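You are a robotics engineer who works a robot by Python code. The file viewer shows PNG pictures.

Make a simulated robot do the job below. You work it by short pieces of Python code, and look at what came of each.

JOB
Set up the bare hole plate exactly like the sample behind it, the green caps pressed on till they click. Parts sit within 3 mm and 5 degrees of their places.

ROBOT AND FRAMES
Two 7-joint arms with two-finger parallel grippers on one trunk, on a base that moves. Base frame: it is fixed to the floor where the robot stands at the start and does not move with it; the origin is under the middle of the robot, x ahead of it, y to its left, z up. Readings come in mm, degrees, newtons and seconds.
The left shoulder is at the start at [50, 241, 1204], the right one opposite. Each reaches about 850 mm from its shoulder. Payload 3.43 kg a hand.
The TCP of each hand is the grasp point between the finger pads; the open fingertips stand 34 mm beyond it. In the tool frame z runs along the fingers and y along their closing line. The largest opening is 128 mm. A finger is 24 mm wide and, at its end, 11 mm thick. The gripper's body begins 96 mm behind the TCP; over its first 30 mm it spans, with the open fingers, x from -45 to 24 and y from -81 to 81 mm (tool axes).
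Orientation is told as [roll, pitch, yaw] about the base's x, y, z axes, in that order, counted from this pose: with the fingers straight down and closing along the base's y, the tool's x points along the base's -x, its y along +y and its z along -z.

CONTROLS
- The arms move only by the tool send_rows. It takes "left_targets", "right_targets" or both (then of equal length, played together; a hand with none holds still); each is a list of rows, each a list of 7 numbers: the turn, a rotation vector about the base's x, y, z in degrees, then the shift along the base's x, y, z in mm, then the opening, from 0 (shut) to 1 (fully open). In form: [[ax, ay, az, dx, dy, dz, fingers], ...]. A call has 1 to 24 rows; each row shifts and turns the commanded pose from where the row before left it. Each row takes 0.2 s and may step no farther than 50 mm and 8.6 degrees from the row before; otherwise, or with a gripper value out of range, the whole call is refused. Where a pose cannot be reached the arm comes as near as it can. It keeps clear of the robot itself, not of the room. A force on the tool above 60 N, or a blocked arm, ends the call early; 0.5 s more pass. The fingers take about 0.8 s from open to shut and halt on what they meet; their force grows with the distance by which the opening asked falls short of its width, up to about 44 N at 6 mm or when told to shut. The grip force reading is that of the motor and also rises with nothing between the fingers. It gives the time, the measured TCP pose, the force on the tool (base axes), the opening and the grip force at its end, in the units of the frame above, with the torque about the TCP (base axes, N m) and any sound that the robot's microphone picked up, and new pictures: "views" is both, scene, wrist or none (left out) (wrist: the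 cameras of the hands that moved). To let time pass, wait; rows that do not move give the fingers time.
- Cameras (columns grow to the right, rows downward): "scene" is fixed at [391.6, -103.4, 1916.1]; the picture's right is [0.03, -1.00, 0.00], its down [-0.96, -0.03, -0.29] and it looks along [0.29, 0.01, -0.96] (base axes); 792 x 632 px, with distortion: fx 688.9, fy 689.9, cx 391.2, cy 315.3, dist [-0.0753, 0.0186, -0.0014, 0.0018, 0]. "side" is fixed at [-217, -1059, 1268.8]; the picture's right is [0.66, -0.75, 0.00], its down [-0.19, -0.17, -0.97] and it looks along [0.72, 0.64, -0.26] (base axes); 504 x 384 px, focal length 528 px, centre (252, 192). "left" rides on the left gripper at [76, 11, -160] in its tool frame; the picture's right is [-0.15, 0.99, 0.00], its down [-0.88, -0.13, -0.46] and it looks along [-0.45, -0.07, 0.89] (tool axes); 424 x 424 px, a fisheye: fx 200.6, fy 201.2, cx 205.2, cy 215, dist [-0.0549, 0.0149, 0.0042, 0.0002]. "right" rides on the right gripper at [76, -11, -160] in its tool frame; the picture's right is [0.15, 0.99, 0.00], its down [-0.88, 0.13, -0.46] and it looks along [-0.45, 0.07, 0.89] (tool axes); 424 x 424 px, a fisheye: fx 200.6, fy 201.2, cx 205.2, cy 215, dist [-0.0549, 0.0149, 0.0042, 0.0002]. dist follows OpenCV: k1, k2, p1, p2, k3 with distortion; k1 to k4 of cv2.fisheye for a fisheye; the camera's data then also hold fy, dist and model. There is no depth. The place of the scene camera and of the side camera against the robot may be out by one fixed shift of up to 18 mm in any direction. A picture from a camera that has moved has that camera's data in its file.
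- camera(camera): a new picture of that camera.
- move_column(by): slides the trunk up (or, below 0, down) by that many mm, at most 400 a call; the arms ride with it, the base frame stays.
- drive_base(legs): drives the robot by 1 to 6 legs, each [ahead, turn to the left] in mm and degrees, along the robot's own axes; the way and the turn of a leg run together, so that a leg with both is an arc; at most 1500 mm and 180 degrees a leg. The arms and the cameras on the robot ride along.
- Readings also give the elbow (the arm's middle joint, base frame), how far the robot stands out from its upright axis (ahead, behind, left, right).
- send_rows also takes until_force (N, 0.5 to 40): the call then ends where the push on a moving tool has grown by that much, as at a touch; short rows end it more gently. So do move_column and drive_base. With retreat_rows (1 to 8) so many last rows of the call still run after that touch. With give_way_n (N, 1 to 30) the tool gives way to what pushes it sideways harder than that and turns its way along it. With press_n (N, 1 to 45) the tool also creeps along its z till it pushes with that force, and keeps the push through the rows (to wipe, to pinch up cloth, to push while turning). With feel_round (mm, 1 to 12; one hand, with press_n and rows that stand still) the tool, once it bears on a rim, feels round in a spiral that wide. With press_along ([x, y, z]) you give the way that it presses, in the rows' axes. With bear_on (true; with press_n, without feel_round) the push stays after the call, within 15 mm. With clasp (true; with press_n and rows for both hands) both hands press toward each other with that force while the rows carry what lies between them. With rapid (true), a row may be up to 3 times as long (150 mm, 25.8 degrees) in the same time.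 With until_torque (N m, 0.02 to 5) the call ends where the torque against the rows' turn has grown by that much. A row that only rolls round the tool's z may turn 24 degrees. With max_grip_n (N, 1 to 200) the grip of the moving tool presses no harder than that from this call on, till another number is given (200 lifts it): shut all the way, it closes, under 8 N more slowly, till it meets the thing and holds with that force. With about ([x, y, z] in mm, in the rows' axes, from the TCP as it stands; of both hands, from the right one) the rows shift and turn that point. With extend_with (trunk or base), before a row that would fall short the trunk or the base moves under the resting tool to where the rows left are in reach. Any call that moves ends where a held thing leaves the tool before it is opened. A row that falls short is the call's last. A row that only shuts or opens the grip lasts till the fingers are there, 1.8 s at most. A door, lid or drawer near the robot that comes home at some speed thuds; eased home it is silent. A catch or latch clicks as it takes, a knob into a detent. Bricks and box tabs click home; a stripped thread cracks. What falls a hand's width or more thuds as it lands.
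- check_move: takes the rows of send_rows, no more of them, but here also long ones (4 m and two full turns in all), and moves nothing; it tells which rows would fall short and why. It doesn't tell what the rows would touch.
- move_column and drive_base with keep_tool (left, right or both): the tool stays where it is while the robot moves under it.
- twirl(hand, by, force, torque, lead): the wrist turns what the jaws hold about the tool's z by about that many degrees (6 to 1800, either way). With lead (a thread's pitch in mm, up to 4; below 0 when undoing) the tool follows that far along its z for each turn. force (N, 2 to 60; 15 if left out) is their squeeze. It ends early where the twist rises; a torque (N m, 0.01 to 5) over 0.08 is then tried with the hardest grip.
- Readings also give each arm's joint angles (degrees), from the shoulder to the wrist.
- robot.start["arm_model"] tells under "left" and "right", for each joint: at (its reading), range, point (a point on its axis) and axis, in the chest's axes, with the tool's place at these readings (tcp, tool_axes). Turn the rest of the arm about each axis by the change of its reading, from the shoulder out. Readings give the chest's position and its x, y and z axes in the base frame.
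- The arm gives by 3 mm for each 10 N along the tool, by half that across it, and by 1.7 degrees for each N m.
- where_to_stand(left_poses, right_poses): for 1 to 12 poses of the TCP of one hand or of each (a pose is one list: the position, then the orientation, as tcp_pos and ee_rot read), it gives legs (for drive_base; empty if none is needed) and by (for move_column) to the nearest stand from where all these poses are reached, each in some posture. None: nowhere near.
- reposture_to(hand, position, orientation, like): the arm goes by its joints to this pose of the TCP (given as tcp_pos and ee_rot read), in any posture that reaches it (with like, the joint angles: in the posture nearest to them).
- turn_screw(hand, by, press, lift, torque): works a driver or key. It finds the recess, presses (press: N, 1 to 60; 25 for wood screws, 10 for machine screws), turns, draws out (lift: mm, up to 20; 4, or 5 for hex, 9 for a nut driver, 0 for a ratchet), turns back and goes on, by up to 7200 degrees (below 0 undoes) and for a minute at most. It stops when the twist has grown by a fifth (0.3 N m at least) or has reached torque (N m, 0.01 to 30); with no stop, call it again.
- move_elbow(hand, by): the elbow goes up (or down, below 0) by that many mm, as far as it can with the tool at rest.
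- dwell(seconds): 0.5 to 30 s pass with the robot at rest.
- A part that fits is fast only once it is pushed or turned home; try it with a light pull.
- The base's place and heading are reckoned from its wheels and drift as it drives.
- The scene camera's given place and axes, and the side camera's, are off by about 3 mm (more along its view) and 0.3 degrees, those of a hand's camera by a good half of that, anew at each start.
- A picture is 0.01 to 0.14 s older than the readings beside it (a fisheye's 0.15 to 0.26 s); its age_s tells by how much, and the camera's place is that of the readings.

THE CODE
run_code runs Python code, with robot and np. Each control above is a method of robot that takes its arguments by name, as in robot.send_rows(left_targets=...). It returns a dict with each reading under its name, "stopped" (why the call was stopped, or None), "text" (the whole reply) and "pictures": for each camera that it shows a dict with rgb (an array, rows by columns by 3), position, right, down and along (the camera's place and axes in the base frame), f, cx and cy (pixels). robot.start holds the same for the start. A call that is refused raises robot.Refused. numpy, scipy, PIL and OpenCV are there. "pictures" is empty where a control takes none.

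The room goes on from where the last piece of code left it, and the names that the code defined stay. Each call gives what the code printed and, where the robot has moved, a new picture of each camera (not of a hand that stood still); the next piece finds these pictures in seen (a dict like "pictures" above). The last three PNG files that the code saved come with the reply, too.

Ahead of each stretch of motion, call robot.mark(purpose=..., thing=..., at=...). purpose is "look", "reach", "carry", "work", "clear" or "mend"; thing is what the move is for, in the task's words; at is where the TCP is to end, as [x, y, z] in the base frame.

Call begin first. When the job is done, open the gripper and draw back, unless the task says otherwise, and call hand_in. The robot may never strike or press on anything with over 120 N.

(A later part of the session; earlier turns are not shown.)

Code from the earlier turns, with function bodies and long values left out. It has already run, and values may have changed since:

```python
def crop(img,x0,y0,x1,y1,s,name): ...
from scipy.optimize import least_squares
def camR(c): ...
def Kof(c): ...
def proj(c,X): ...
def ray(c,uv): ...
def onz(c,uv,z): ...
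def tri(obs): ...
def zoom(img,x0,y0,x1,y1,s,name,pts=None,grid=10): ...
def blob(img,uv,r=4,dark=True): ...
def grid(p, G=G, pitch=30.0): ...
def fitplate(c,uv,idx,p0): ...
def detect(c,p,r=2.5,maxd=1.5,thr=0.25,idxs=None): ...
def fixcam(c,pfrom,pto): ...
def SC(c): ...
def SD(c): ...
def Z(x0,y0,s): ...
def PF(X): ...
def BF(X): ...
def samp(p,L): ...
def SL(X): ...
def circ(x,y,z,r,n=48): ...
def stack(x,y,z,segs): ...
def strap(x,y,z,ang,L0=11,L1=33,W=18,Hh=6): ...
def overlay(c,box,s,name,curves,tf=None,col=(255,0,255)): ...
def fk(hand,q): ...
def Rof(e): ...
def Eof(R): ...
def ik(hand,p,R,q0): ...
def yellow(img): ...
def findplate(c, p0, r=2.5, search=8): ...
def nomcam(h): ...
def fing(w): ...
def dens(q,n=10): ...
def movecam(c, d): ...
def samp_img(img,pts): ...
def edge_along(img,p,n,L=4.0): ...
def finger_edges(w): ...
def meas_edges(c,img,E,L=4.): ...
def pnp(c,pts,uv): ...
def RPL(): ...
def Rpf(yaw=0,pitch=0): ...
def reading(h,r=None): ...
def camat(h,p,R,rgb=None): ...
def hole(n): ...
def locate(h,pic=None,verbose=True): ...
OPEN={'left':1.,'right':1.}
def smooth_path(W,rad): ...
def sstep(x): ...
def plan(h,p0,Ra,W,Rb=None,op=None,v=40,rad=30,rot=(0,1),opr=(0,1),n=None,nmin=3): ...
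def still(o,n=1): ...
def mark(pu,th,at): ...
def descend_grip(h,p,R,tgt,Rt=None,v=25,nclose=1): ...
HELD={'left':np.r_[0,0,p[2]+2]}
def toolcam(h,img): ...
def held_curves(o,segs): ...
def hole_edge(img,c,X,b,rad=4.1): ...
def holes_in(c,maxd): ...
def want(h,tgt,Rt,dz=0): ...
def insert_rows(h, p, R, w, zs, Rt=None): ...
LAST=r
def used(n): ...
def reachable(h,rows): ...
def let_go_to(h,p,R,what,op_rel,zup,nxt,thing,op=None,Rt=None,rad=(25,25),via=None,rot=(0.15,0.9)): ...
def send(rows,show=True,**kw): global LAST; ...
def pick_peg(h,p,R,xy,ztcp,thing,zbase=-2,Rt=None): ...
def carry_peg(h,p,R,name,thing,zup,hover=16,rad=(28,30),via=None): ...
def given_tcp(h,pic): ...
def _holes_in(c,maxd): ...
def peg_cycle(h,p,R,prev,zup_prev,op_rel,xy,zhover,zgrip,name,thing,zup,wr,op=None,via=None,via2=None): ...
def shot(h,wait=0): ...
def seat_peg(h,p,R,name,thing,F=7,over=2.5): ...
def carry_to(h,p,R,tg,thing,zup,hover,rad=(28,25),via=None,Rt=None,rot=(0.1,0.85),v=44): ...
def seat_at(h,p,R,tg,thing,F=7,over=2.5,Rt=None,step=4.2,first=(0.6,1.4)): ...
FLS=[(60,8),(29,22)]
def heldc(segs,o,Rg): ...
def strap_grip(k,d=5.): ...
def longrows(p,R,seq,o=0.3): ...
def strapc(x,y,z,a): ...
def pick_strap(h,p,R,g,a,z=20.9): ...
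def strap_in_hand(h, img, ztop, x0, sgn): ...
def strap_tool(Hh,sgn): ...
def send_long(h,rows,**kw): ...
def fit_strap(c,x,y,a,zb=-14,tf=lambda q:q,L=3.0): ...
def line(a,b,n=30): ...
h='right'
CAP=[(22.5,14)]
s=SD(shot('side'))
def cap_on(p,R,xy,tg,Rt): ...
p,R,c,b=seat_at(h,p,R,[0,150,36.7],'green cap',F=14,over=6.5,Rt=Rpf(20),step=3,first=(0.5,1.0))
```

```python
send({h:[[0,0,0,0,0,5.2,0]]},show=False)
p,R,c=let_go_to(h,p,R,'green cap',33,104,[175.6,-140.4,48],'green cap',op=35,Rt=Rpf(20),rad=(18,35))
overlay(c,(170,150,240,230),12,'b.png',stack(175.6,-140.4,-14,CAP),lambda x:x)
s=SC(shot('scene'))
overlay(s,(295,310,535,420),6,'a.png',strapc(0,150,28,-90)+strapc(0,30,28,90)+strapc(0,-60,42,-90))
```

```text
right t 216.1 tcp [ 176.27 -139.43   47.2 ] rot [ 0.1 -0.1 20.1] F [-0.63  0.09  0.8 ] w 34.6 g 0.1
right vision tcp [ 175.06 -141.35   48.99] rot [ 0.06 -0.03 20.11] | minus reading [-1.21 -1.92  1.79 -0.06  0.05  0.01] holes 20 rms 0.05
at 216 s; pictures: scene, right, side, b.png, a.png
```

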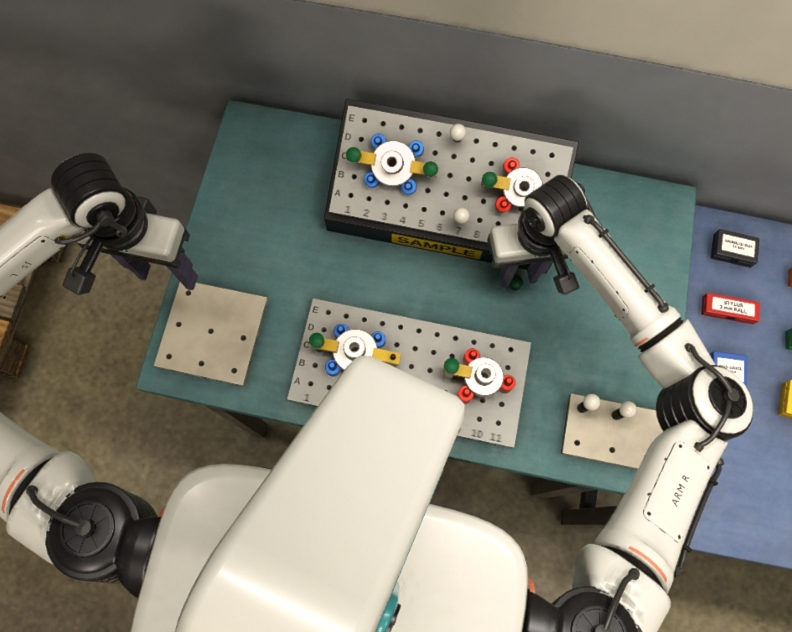

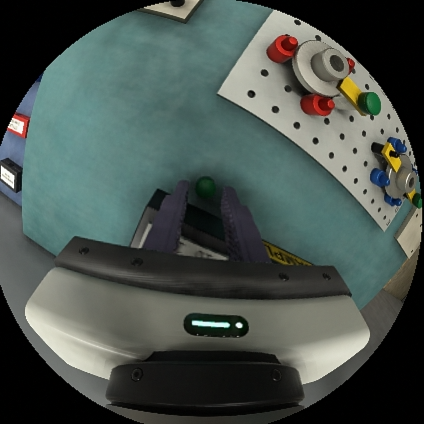

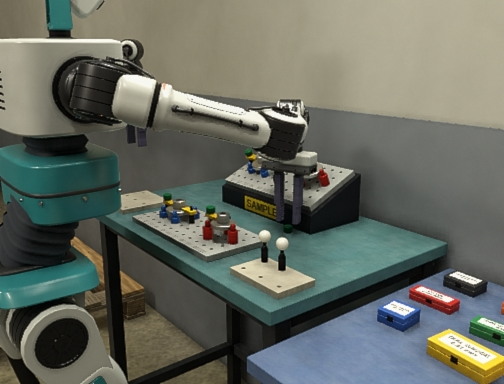

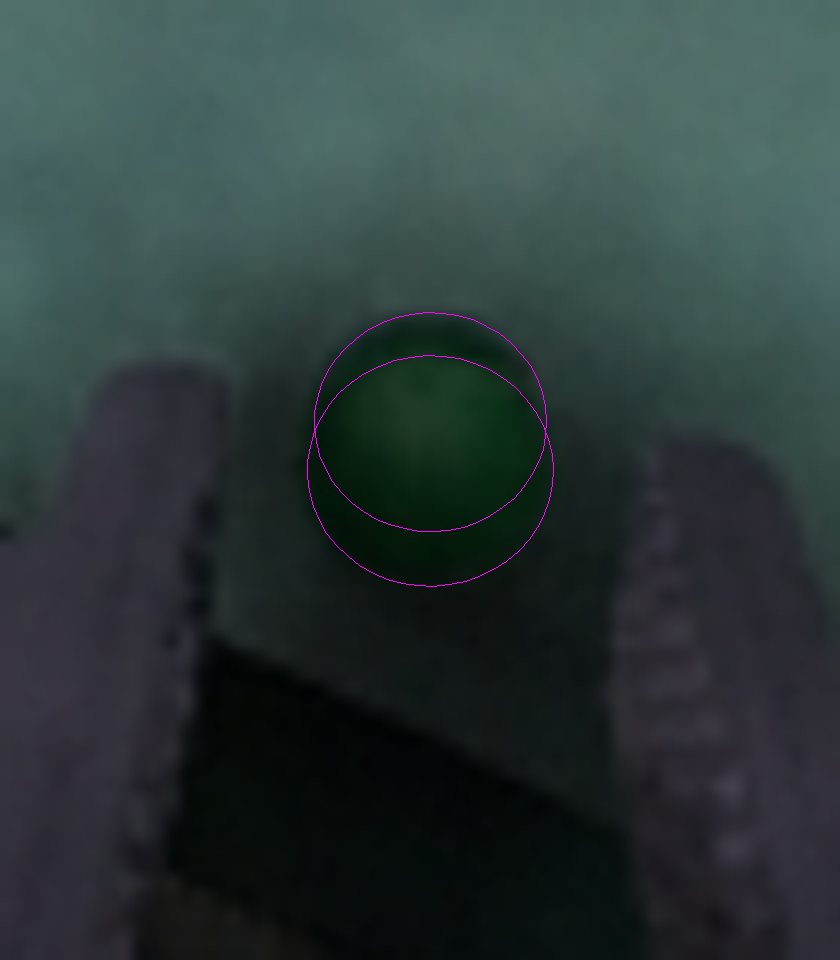

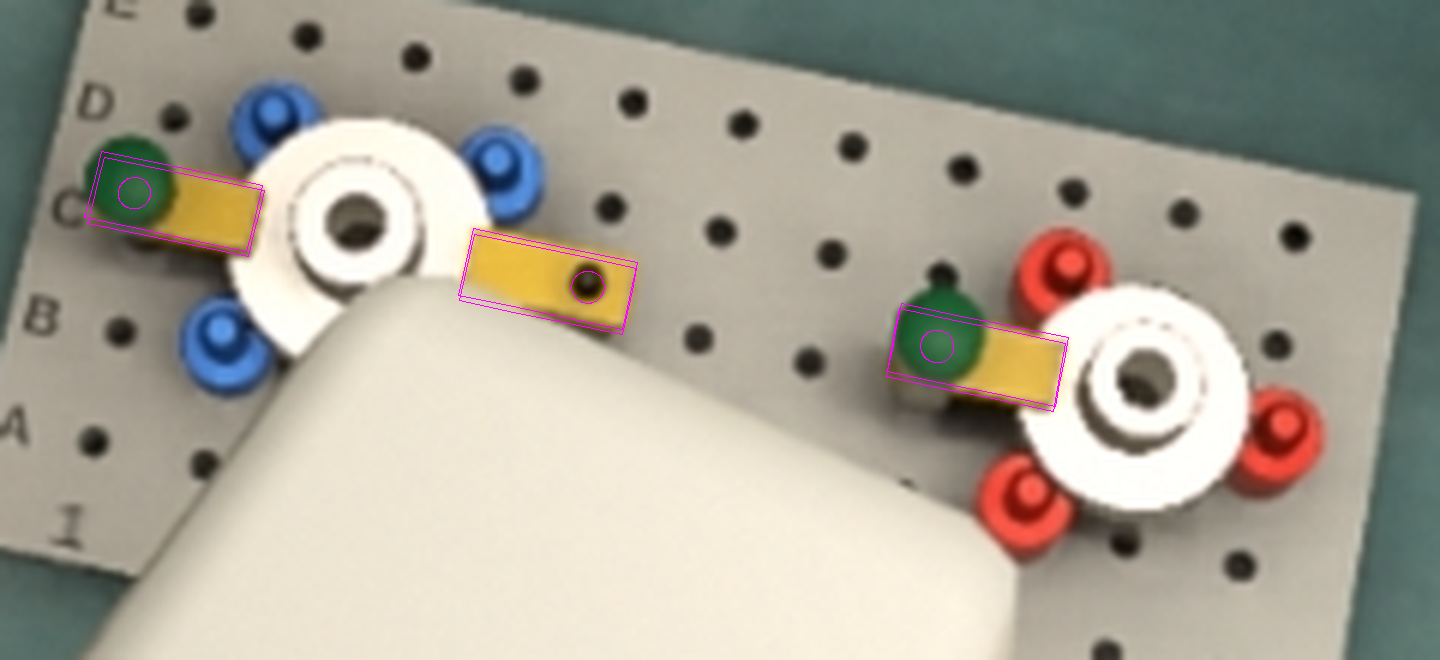

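```python
p,R,c=cap_on(p,R,(175.6,-140.4),[0.3,30,36.7],Rpf(20))
p,R,c,b=seat_at(h,p,R,[0.3,30,36.7],'green cap',F=14,over=6.5,Rt=Rpf(20),step=3,first=(0.5,1.0))
overlay(toolcam(h,c['rgb']),(175,150,235,225),10,'b.png',held_curves(HELD[h],CAP),lambda x:x)
```

```text
right t 217.6 tcp [ 177.56 -140.92   19.7 ] rot [ 0.2 -0.1 20.1] F [-0.76  0.27 -0.2 ] w 21.7 g 44.3
right vision tcp [ 176.69 -141.45   21.02] rot [ 0.08 -0.02 20.15] | minus reading [-0.86 -0.53  1.32 -0.14  0.03  0.05] holes 17 rms 0.06
part in tool [ 0.68  1.32 35.02]
right t 220.5 tcp [ 0.83 32.88 85.6 ] rot [-0.   0.1 20.2] F [-0.83  0.66  0.7 ] w 21.7 g 44.0
right vision tcp [ 0.73 32.84 87.13] rot [-0.09  0.37 20.13] | minus reading [-0.1  -0.04  1.53 -0.18  0.22 -0.07] holes 18 rms 0.14
base of part [-0.45  2.62 15.42]
right t 223.1 tcp [ 1.38 30.44 70.4 ] rot [ 0.1 -0.8 19.6] F [-0.09  0.49  0.8 ] w 21.7 g 44.4
    {'stopped': "stopped in row 11 (right hand): the force on the tool changed by as much as was asked; the commanded pose now lies on the row's line, as far along as the tool got", 'heard': 'snap', 'stopped in row 11 (right hand)': "the force on the tool changed by as much as was asked; the commanded pose now lies on the row's line, as far along as the tool got"}
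right vision tcp [ 0.87 29.64 71.05] rot [ 0.14 -0.4  19.67] | minus reading [-0.51 -0.79  0.65 -0.1   0.39  0.07] holes 19 rms 0.09
SEATED? base of part [ 0.38 29.72 36.03]
at 223 s; pictures: scene, right, side, a.png, b.png
```

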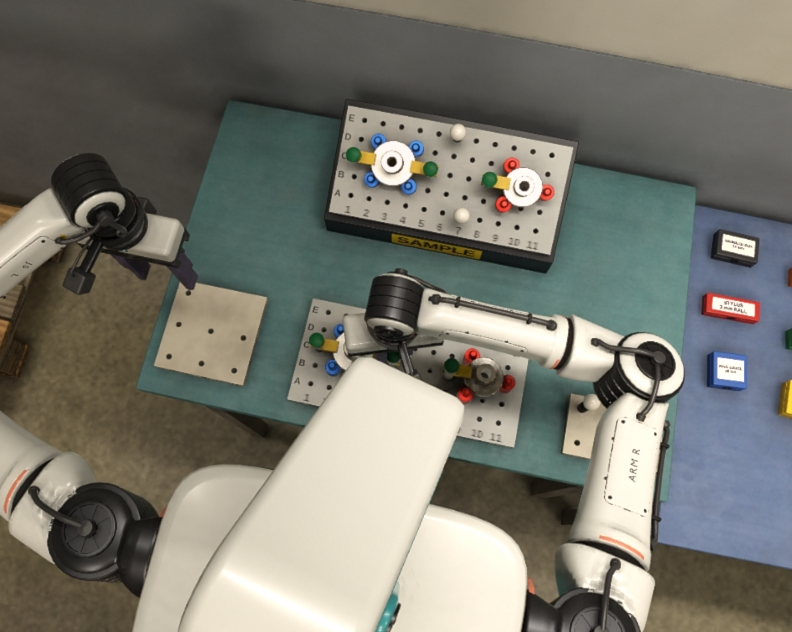

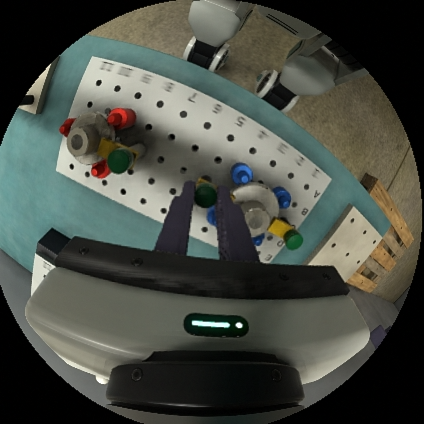

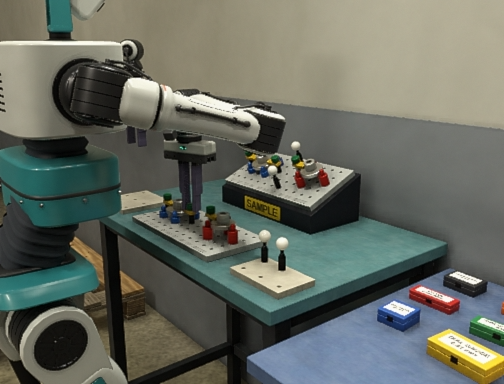

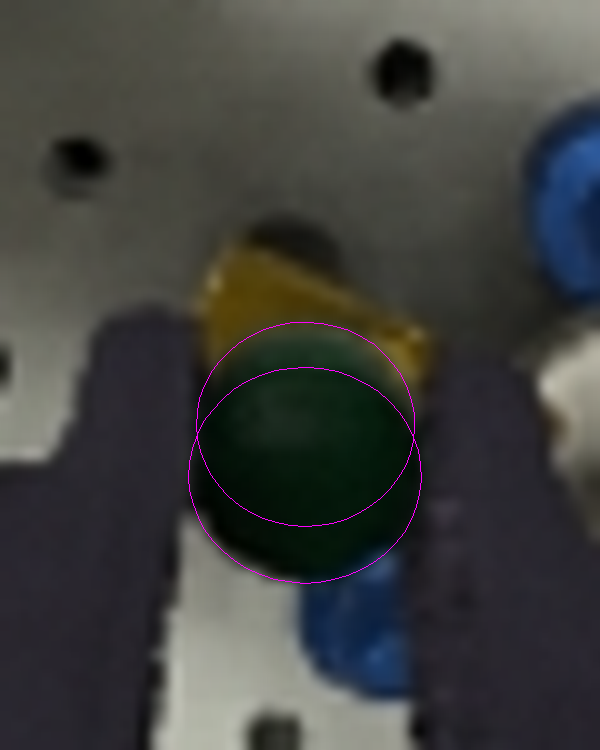

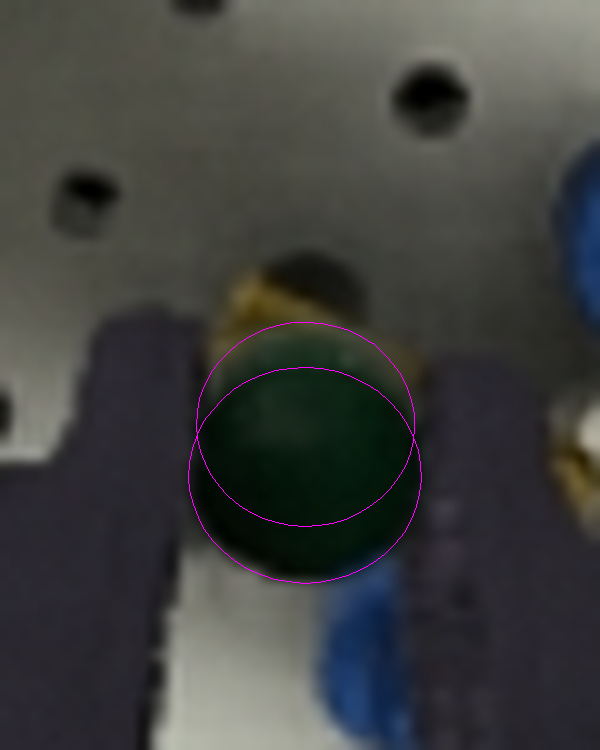

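```python
p,R,c=let_go_to(h,p,R,'green cap',33,120,[-10,-275,108],'ball post',op=37,Rt=Rpf(0),rad=(22,20))
BALL=[(14,36),(7,9)]
def ballc(c,X,r=12.2):
    d=np.array(X)-c['position']; d/=np.linalg.norm(d); a=np.cross(d,[0,1,0]); a/=np.linalg.norm(a); b=np.cross(d,a); t=np.linspace(0,6.284,50)[:,None]
    return np.array(X)+r*(np.cos(t)*a+np.sin(t)*b)
overlay(c,(130,140,250,230),11,'b.png',stack(-10,-275,-2,BALL)+stack(-10,-330,-2,BALL)+[ballc(c,[-10,-275,55]),ballc(c,[-10,-330,55])],lambda x:x)
```

```text
right t 227.2 tcp [  -9.1  -274.86  106.6 ] rot [-0.2 -0.5  0. ] F [ 0.58 -0.4   0.1 ] w 36.6 g 0.0
right vision tcp [ -10.79 -274.56  107.98] rot [-0.22 -0.4   0.12] | minus reading [-1.68  0.29  1.38 -0.02  0.1   0.12] holes 24 rms 0.05
at 227 s; pictures: scene, right, side, b.png
```

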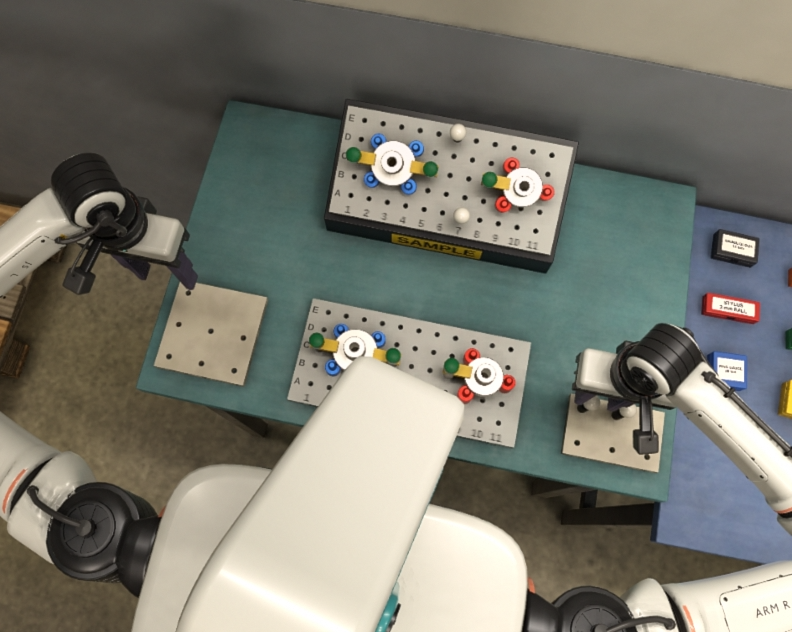

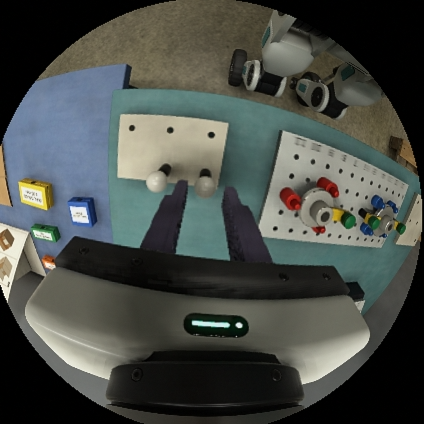

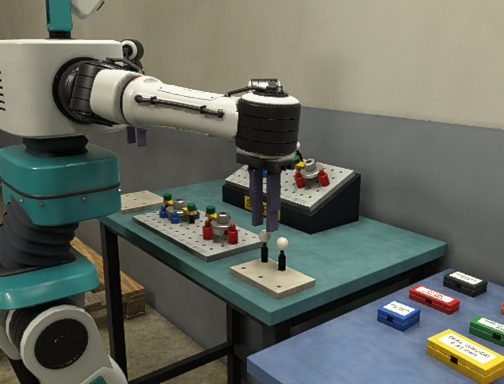

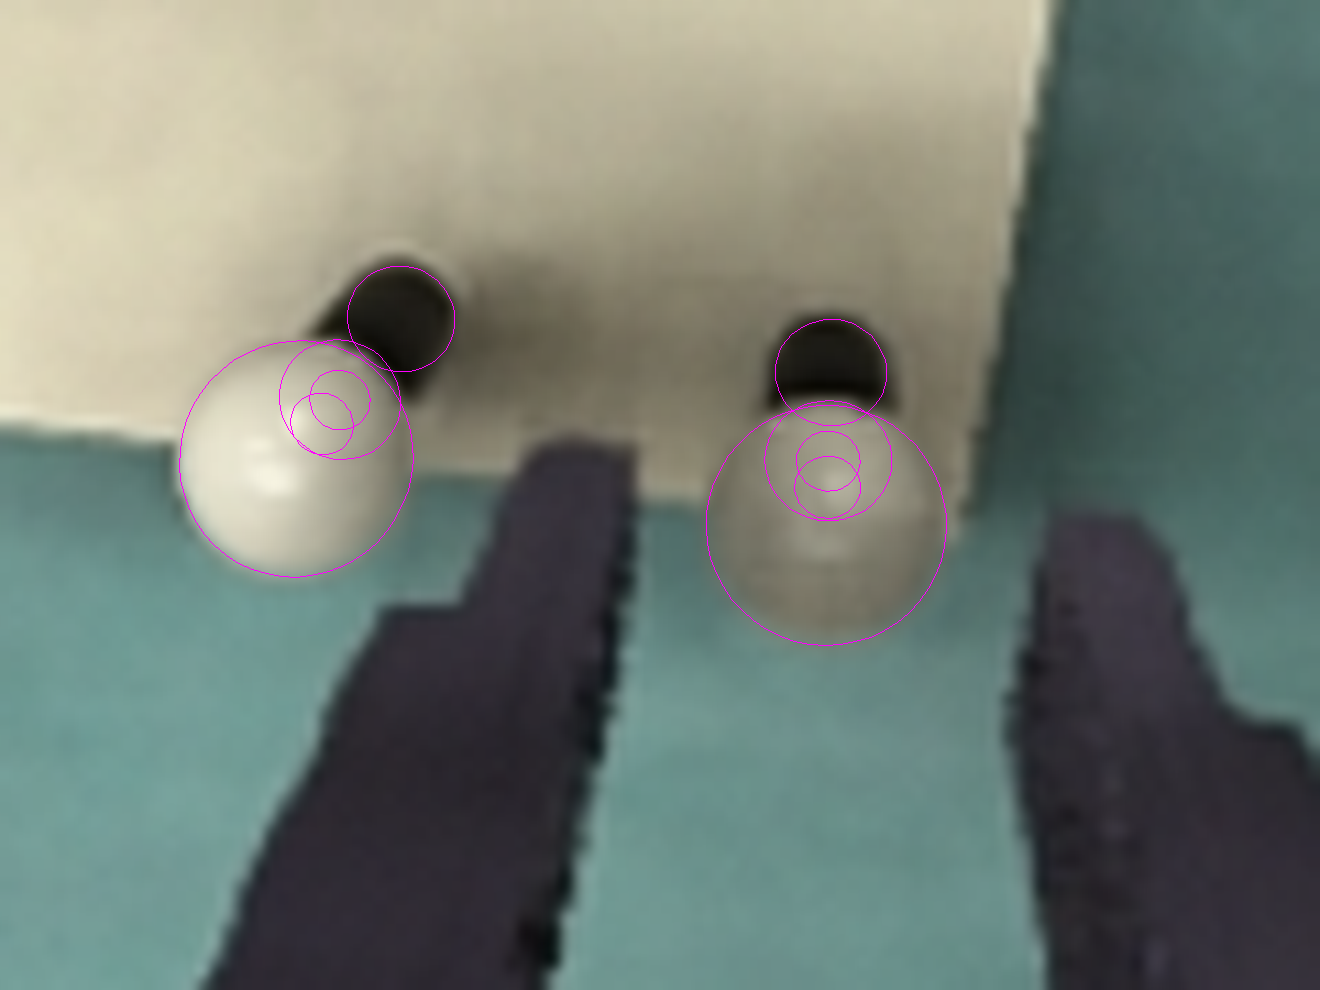

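```python
BALL=[(15.6,36),(7,9)]
def foot(h,img,o,rad=7.8):
    tc=toolcam(h,img); v=np.array([o[0],o[1]]); g=np.repeat(img.mean(2,keepdims=True),3,2)
    for it in range(3):
        M=[]
        for t in np.radians(np.arange(-60,77,6.)-8):
            d=np.array([np.cos(t),np.sin(t),0]); X=np.r_[v,o[2]]+rad*d; p0=proj(tc,X)[0]; n=proj(tc,X+d*.3)[0]-p0; n/=np.linalg.norm(n)
            e=edge_along(g,p0,n,2.75)
            if e is not None: M.append((rad*d,p0+e*n,n))
        if len(M)<6: print('foot not found'); return np.array(o)
        X=np.array([m[0] for m in M]);U=np.array([m[1] for m in M]);N=np.array([m[2] for m in M])
        rr=least_squares(lambda v:((proj(tc,X+np.r_[v,o[2]])-U)*N).sum(1),v,loss='soft_l1',f_scale=0.2); v=rr.x
    print('foot in tool',v,len(M),'rms %.2f'%np.std(rr.fun)); return np.r_[v,o[2]]
def ball_carry(p,R,xy,name):
    p,R,c=pick_peg(h,p,R,xy,76,'ball post')
    assert 20<LAST['right_gripper_width']<27
    HELD[h]=R.T@(np.array([xy[0],xy[1],-2])-p); f0=foot(h,c['rgb'],HELD[h]); c1=c
    p,R,c=carry_peg(h,p,R,name,'ball post',142,hover=17,rad=(40,22))
    f1=foot(h,c['rgb'],HELD[h])
    overlay(toolcam(h,c1['rgb']),(175,150,235,225),10,'a.png',held_curves(HELD[h],BALL)[:1],lambda x:x)
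    overlay(toolcam(h,c['rgb']),(175,150,235,225),10,'b.png',held_curves(HELD[h],BALL)[:1],lambda x:x)
    s=SD(shot('side')); o=p+R@HELD[h]; u=proj(s,BF(o))[0].astype(int)
    overlay(s,(u[0]-25,u[1]-35,u[0]+25,u[1]+20),14,'c.png',stack(*(o-[0,0,12]),[(7.5,12)]+BALL)+[circ(*hole(name),4.2)])
    return p,R,c,f0,f1
p,R,c,f0,f1=ball_carry(p,R,(-10,-275),'E6')
```

```text
right t 228.9 tcp [  -7.43 -273.43   76.  ] rot [ 0.3  0.1 -0.1] F [ 0.23 -0.16  0.5 ] w 23.6 g 44.0
right vision tcp [  -9.86 -274.12   75.71] rot [0.19 0.19 0.07] | minus reading [-2.43 -0.69 -0.29 -0.11  0.09  0.17] holes 21 rms 0.07
part in tool [-0.11 -1.13 77.71]
foot in tool [-0.25 -1.17] 23 rms 0.11
right t 232.0 tcp [62.71  1.13 94.4 ] rot [ 0.   0.  -0.5] F [-0.18 -0.13 -0.8 ] w 23.6 g 43.8
right vision tcp [61.7   1.05 95.13] rot [-0.09  0.06 -0.39] | minus reading [-1.01 -0.08  0.73 -0.09  0.06  0.11] holes 28 rms 0.09
base of part [ 1.73 -0.2  17.42]
foot in tool [-0.57 -1.31] 15 rms 0.21
at 232 s; pictures: scene, right, side, a.png, b.png, c.png
```

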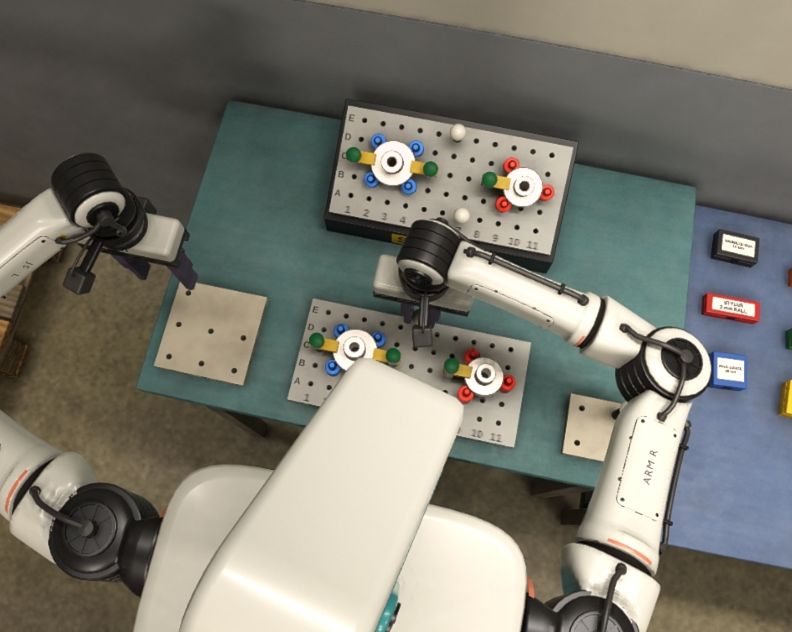

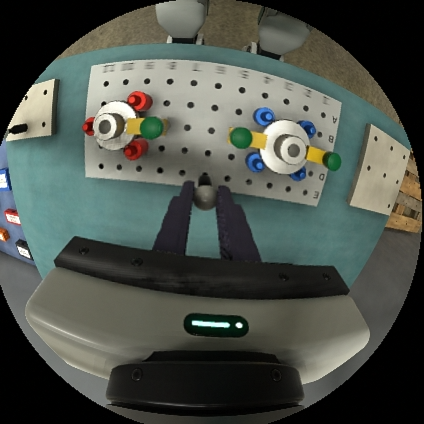

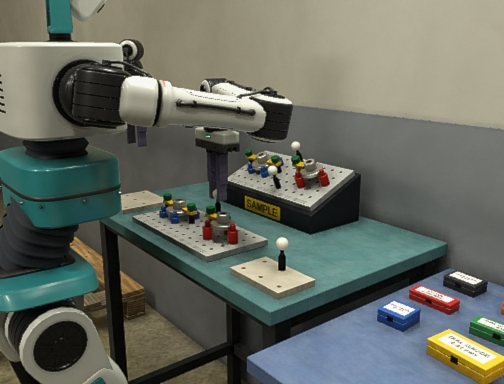

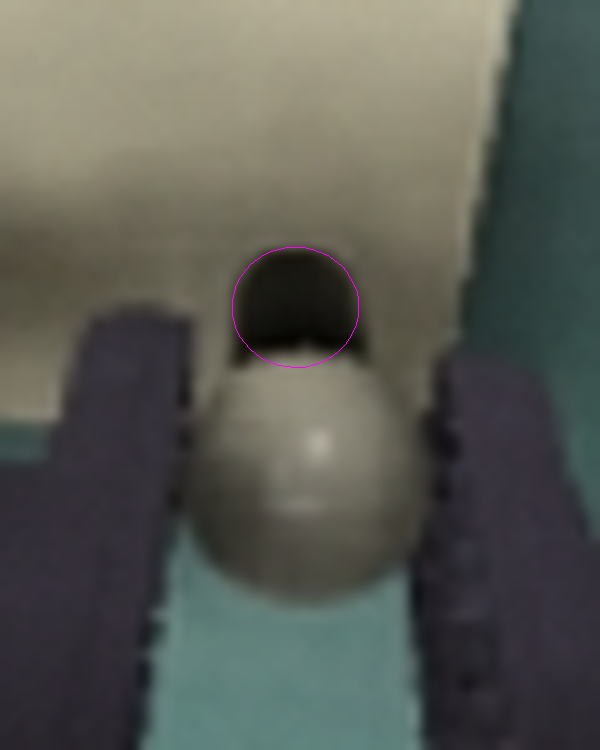

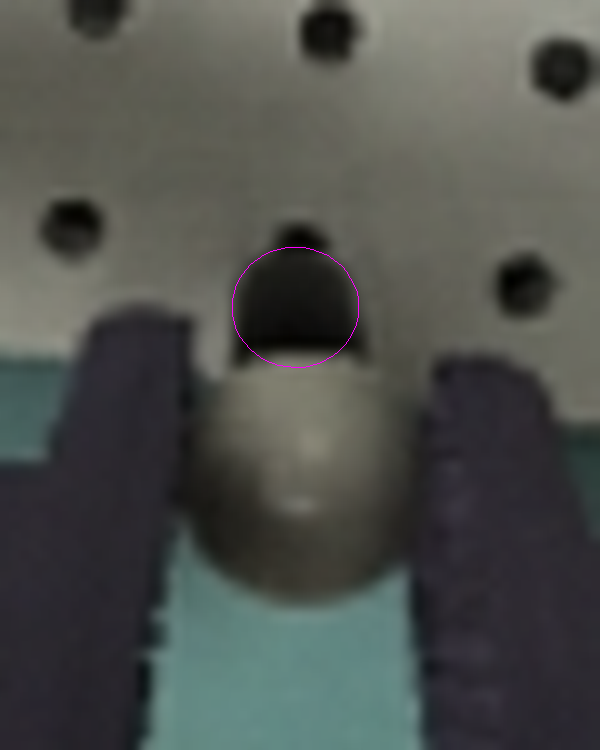

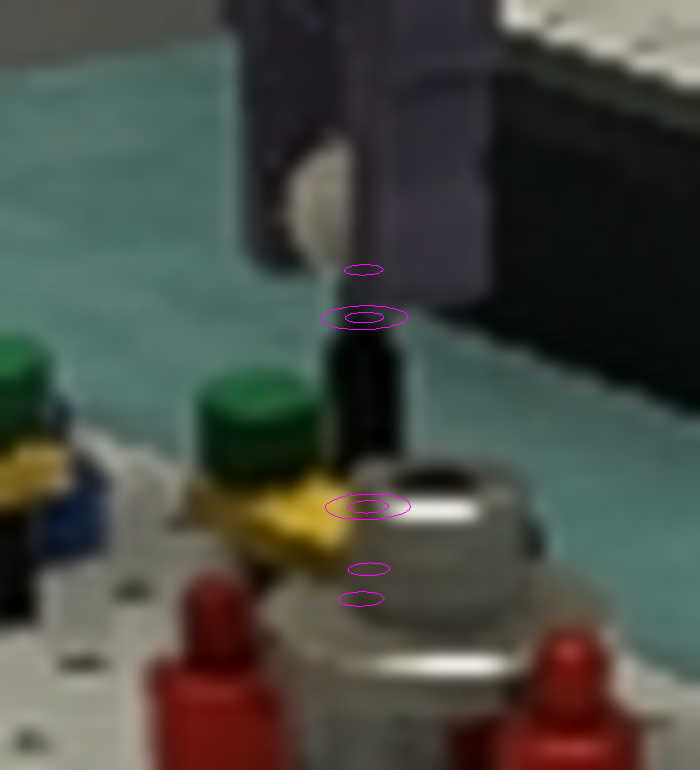

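```python
HELD[h]=np.array([-0.2,-1.35,77.7])
p,R,c,b=seat_at(h,p,R,hole('E6'),'ball post',F=6,over=3,step=4)
foot(h,c['rgb'],HELD[h])
overlay(c,(175,150,235,225),10,'b.png',stack(60,0,0,BALL)[:1]+[ballc(c,[60,0,57])],lambda x:x)
```

```text
right t 234.2 tcp [61.52  1.52 78.4 ] rot [ 0.1 -0.  -0.5] F [-0.08 -0.12  0.4 ] w 23.6 g 44.2
    {'stopped': "stopped in row 8 (right hand): the force on the tool changed by as much as was asked; the commanded pose now lies on the row's line, as far along as the tool got", 'stopped in row 8 (right hand)': "the force on the tool changed by as much as was asked; the commanded pose now lies on the row's line, as far along as the tool got"}
right vision tcp [59.76  0.69 78.1 ] rot [ 0.04  0.06 -0.42] | minus reading [-1.76 -0.84 -0.3  -0.06  0.06  0.08] holes 25 rms 0.06
SEATED? base of part [59.86 -0.6   0.4 ]
foot in tool [-0.21 -1.18] 23 rms 0.12
at 234 s; pictures: scene, right, side, b.png
```

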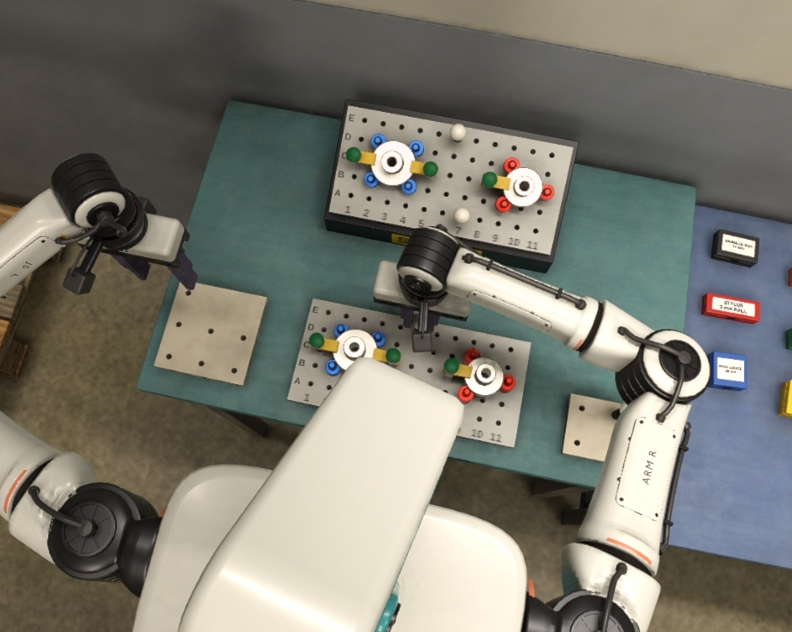

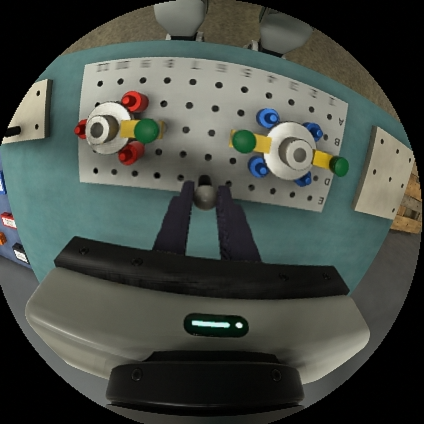

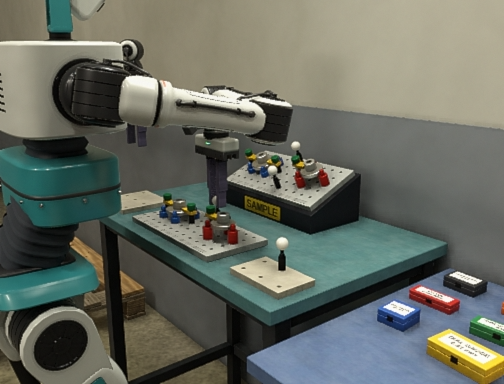

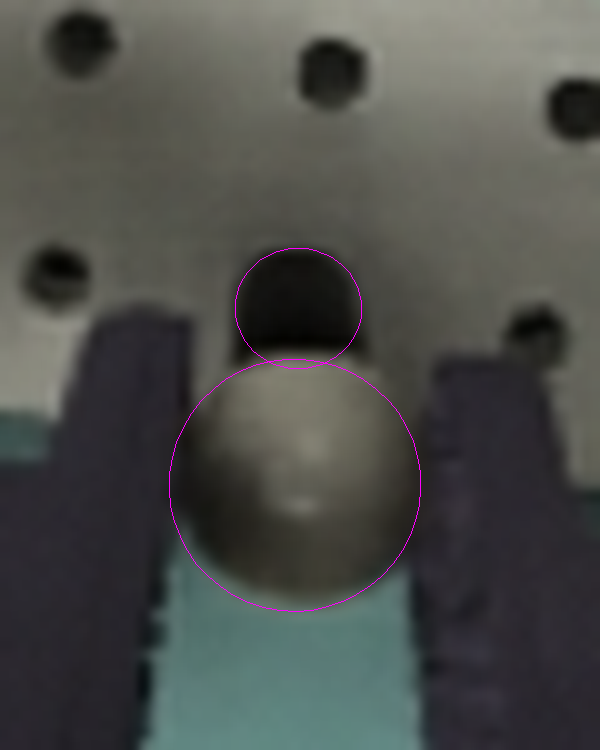

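```python
used('E6')
p,R,c=let_go_to(h,p,R,'ball post',36,126,[-10,-330,108],'ball post',op=37,Rt=Rpf(0),rad=(20,16))
print('foot in rack',p+R@foot(h,c['rgb'],R.T@(np.array([-10,-330,-2])-p)))
p,R,c,f0,f1=ball_carry(p,R,(-10,-330),'A7')
```

```text
right t 238.3 tcp [  -9.12 -331.27  107.2 ] rot [-0.2 -0.4  0.1] F [ 0.13 -0.18 -0.4 ] w 36.5 g 0.0
right vision tcp [  -9.95 -331.84  109.02] rot [-0.13 -0.29  0.28] | minus reading [-0.83 -0.57  1.82  0.07  0.11  0.18] holes 17 rms 0.07
foot in tool [0.05 1.49] 23 rms 0.11
foot in rack [  -9.44 -330.59   -2.  ]
right t 240.0 tcp [  -7.08 -327.95   72.7 ] rot [ 0.4  0.2 -0.4] F [ 1.24 -0.69  0.  ] w 23.5 g 44.2
right vision tcp [  -9.85 -329.15   73.37] rot [ 0.32  0.22 -0.27] | minus reading [-2.77 -1.2   0.67 -0.08  0.02  0.13] holes 16 rms 0.07
part in tool [-0.14 -1.27 75.37]
foot in tool [-0.41 -1.34] 23 rms 0.14
right t 243.3 tcp [-59.53 -28.71  92.4 ] rot [ 0.   0.1 -0.4] F [-0.24 -0.35 -1.3 ] w 23.5 g 43.8
right vision tcp [-60.24 -28.05  93.28] rot [-0.03  0.21 -0.25] | minus reading [-0.71  0.65  0.88 -0.03  0.11  0.15] holes 10 rms 0.06
base of part [-0.38  0.64 17.91]
foot in tool [-0.5  -1.12] 19 rms 0.36
at 243 s; pictures: scene, right, side, a.png, b.png, c.png
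```

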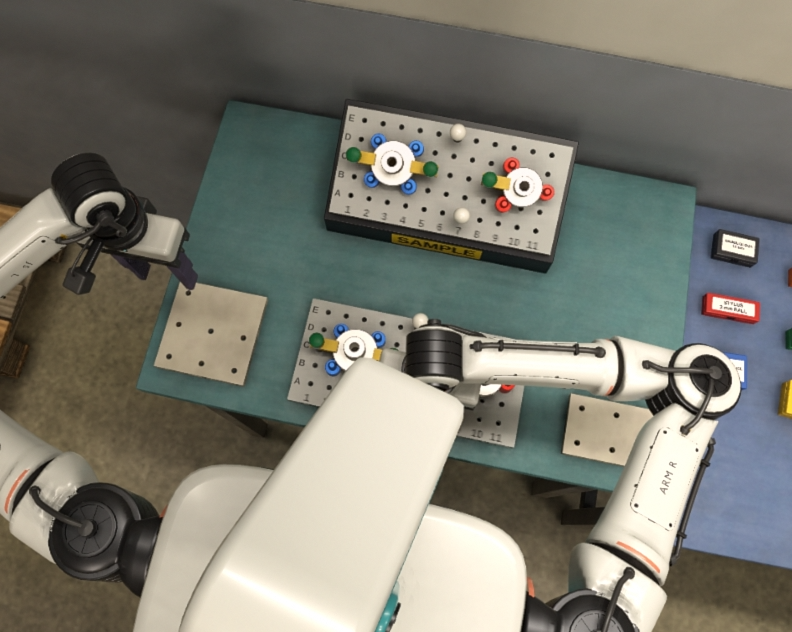

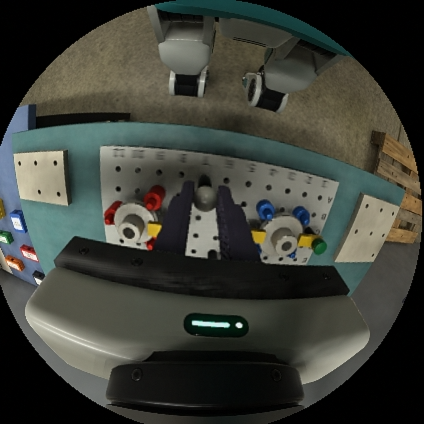

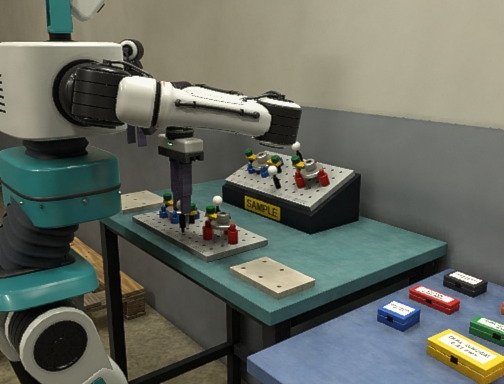

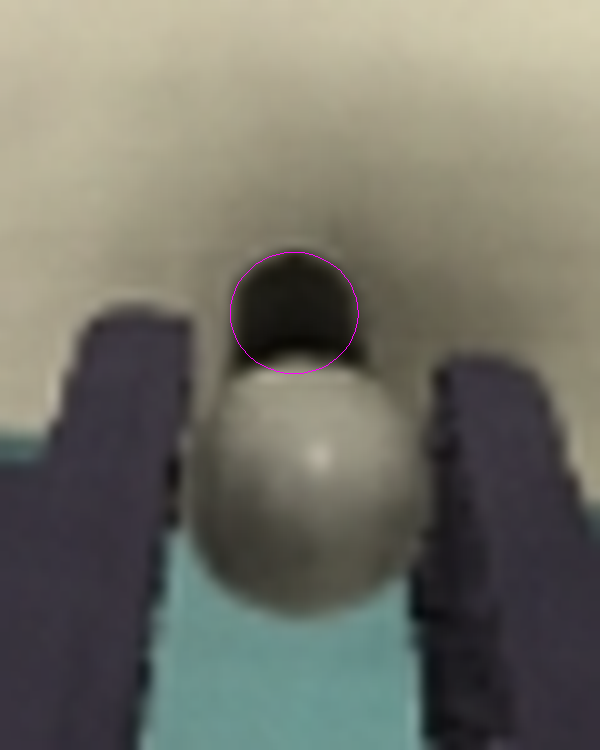

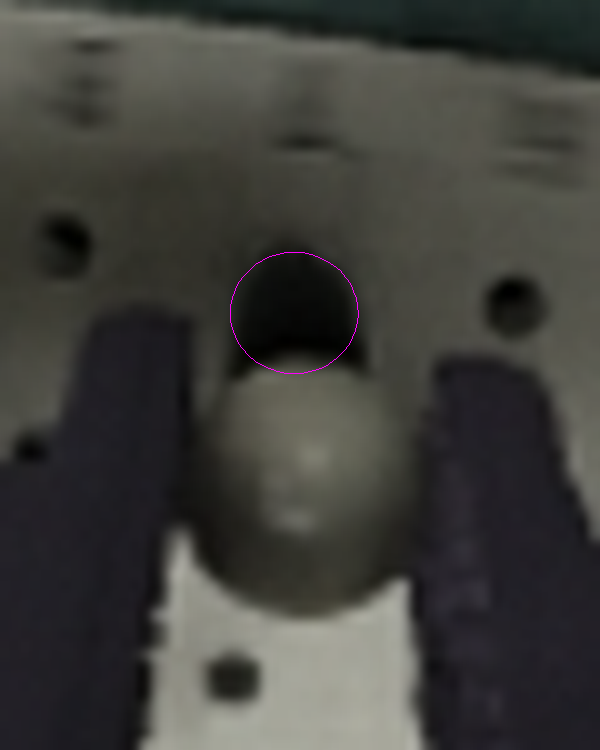

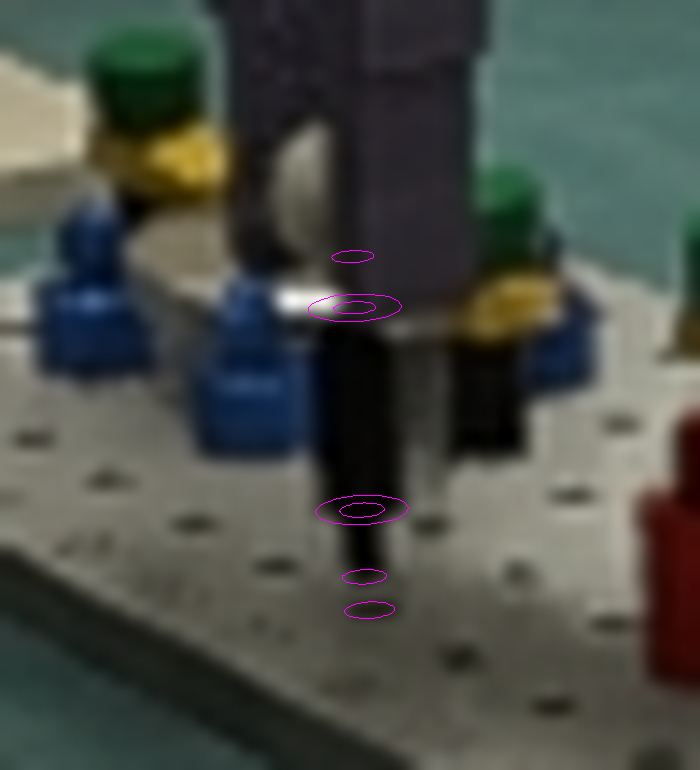

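```python
HELD[h]=np.array([-0.35,-1.45,75.4])
p,R,c,b=seat_at(h,p,R,hole('A7'),'ball post',F=6,over=3,step=4)
foot(h,c['rgb'],HELD[h])
s=SD(shot('side')); u=proj(s,BF(hole('A7')))[0].astype(int)
overlay(s,(u[0]-25,u[1]-35,u[0]+25,u[1]+20),14,'c.png',stack(*hole('A7'),BALL))
```

```text
right t 245.5 tcp [-59.06 -27.91  75.5 ] rot [-0.1  0.1 -0.4] F [-0.21  0.57 -0.1 ] w 23.5 g 43.7
    {'stopped': "stopped in row 8 (right hand): the force on the tool changed by as much as was asked; the commanded pose now lies on the row's line, as far along as the tool got", 'stopped in row 8 (right hand)': "the force on the tool changed by as much as was asked; the commanded pose now lies on the row's line, as far along as the tool got"}
right vision tcp [-60.32 -28.21  75.27] rot [-0.03  0.08 -0.28] | minus reading [-1.26 -0.3  -0.23  0.07 -0.02  0.12] holes 10 rms 0.05
SEATED? base of part [-60.08 -29.7   -0.13]
foot in tool [-0.39 -1.01] 23 rms 0.17
at 246 s; pictures: scene, right, side, c.png
```

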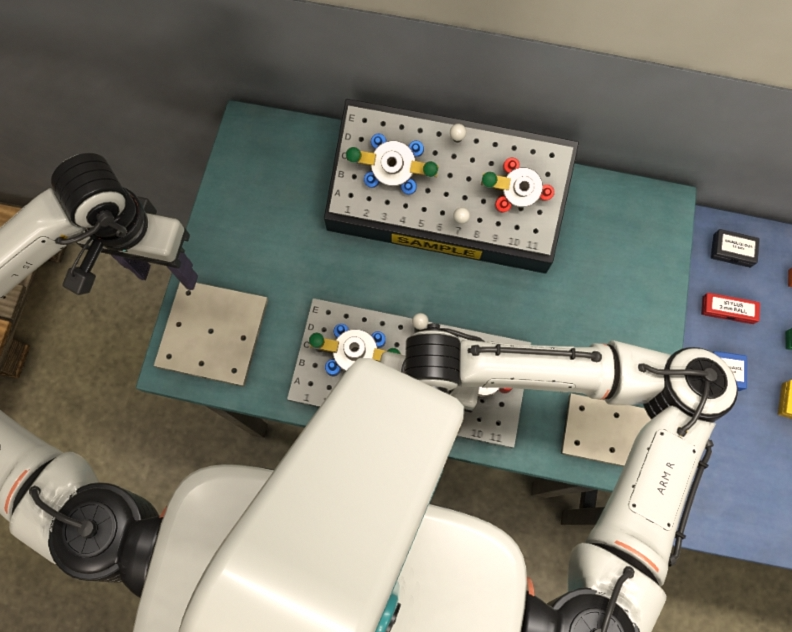

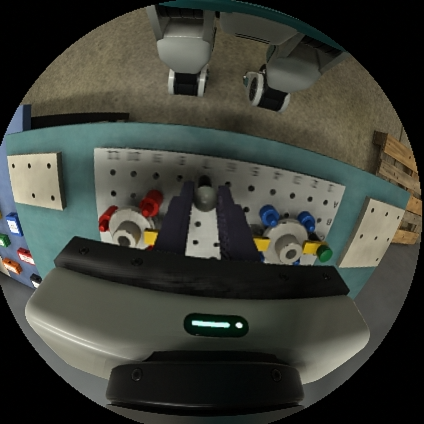

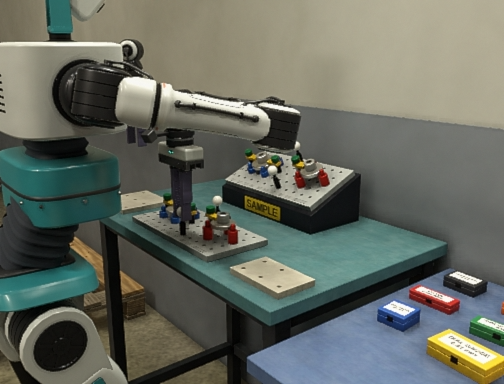

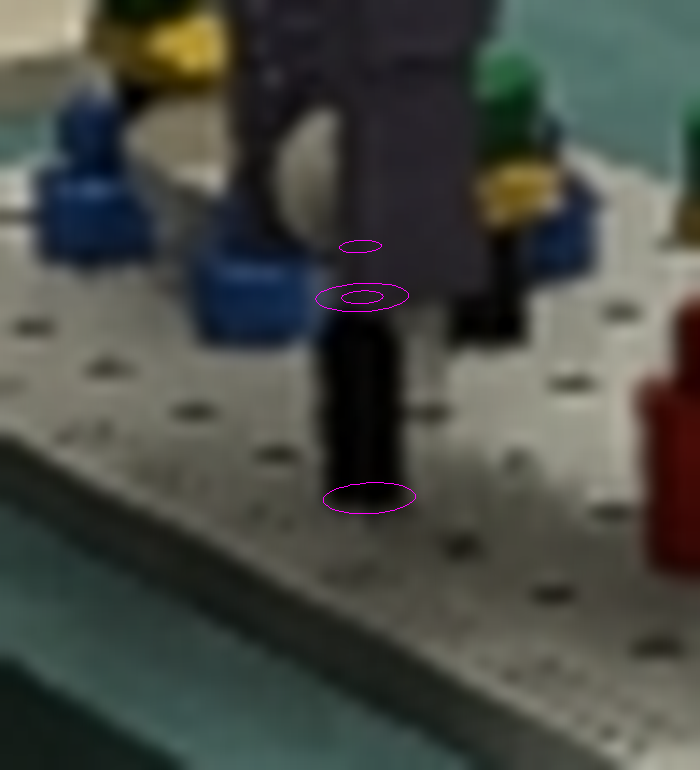

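```python
used('A7'); end=[40,-250,200]; mark('clear','ball post',end); OPEN[h]=36/128
rows=plan(h,p,R,[[p[0],p[1],150],end],Rpf(0),128,rad=35,v=46,opr=(0.35,1))
assert reachable(h,rows)
send_long(h,still(36,2)+rows)
pR,RR,cR=locate('right'); pL,RL,cL=locate('left')
BLUE=[(23,17),(11,15)];RED=[(23,31),(11,15)];BLK=[(15.5,28)];GRY=[(15.5,42)]
def model(c,tf):
    cv=sum([stack(*hole(n),BLUE) for n in('B2','D2','B4','D4')]+[stack(*hole(n),RED) for n in('B9','D9','C11')],[])
    cv+=stack(0,90,17,[(70,8),(33,22)])+stack(0,-112.5,31,FLS)+strapc(0,150,28,-90)+strapc(0,30,28,90)+strapc(0,-60,42,-90)
    cv+=stack(0,150,36.5,CAP)+stack(0,30,36.5,CAP)+stack(0,-60,50.5,CAP)+stack(*hole('E6'),BALL)[:1]+stack(*hole('A7'),BALL)[:1]
    cv=[tf(q) for q in cv]
    return cv+[ballc(c,np.squeeze(tf(hole(n)+[0,0,57]))) for n in('E6','A7')]
s=SC(shot('scene')); overlay(s,(295,300,535,420),6,'a.png',model(s,BF),lambda x:x)
s2=SD(shot('side')); overlay(s2,(150,185,250,255),14,'b.png',model(s2,BF),lambda x:x)
overlay(cR,(225,105,385,215),9,'c.png',model(cR,lambda x:x),lambda x:x)
```

```text
right t 248.8 tcp [  42.82 -251.29  199.1 ] rot [-0.1  0.2 -0.2] F [-0.84  0.15 -0.4 ] w 128.1 g 0.0
right vision tcp [  39.42 -250.67  200.84] rot [-0.18  0.24 -0.08] | minus reading [-3.4   0.62  1.74 -0.08  0.04  0.12] holes 23 rms 0.08
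left vision tcp [ 19.73 361.6  192.19] rot [-0.14 -0.19 -0.08] | minus reading [-1.83 -0.19  0.79  0.06  0.21  0.12] holes 16 rms 0.06
at 249 s; pictures: scene, right, side, a.png, b.png, c.png
```

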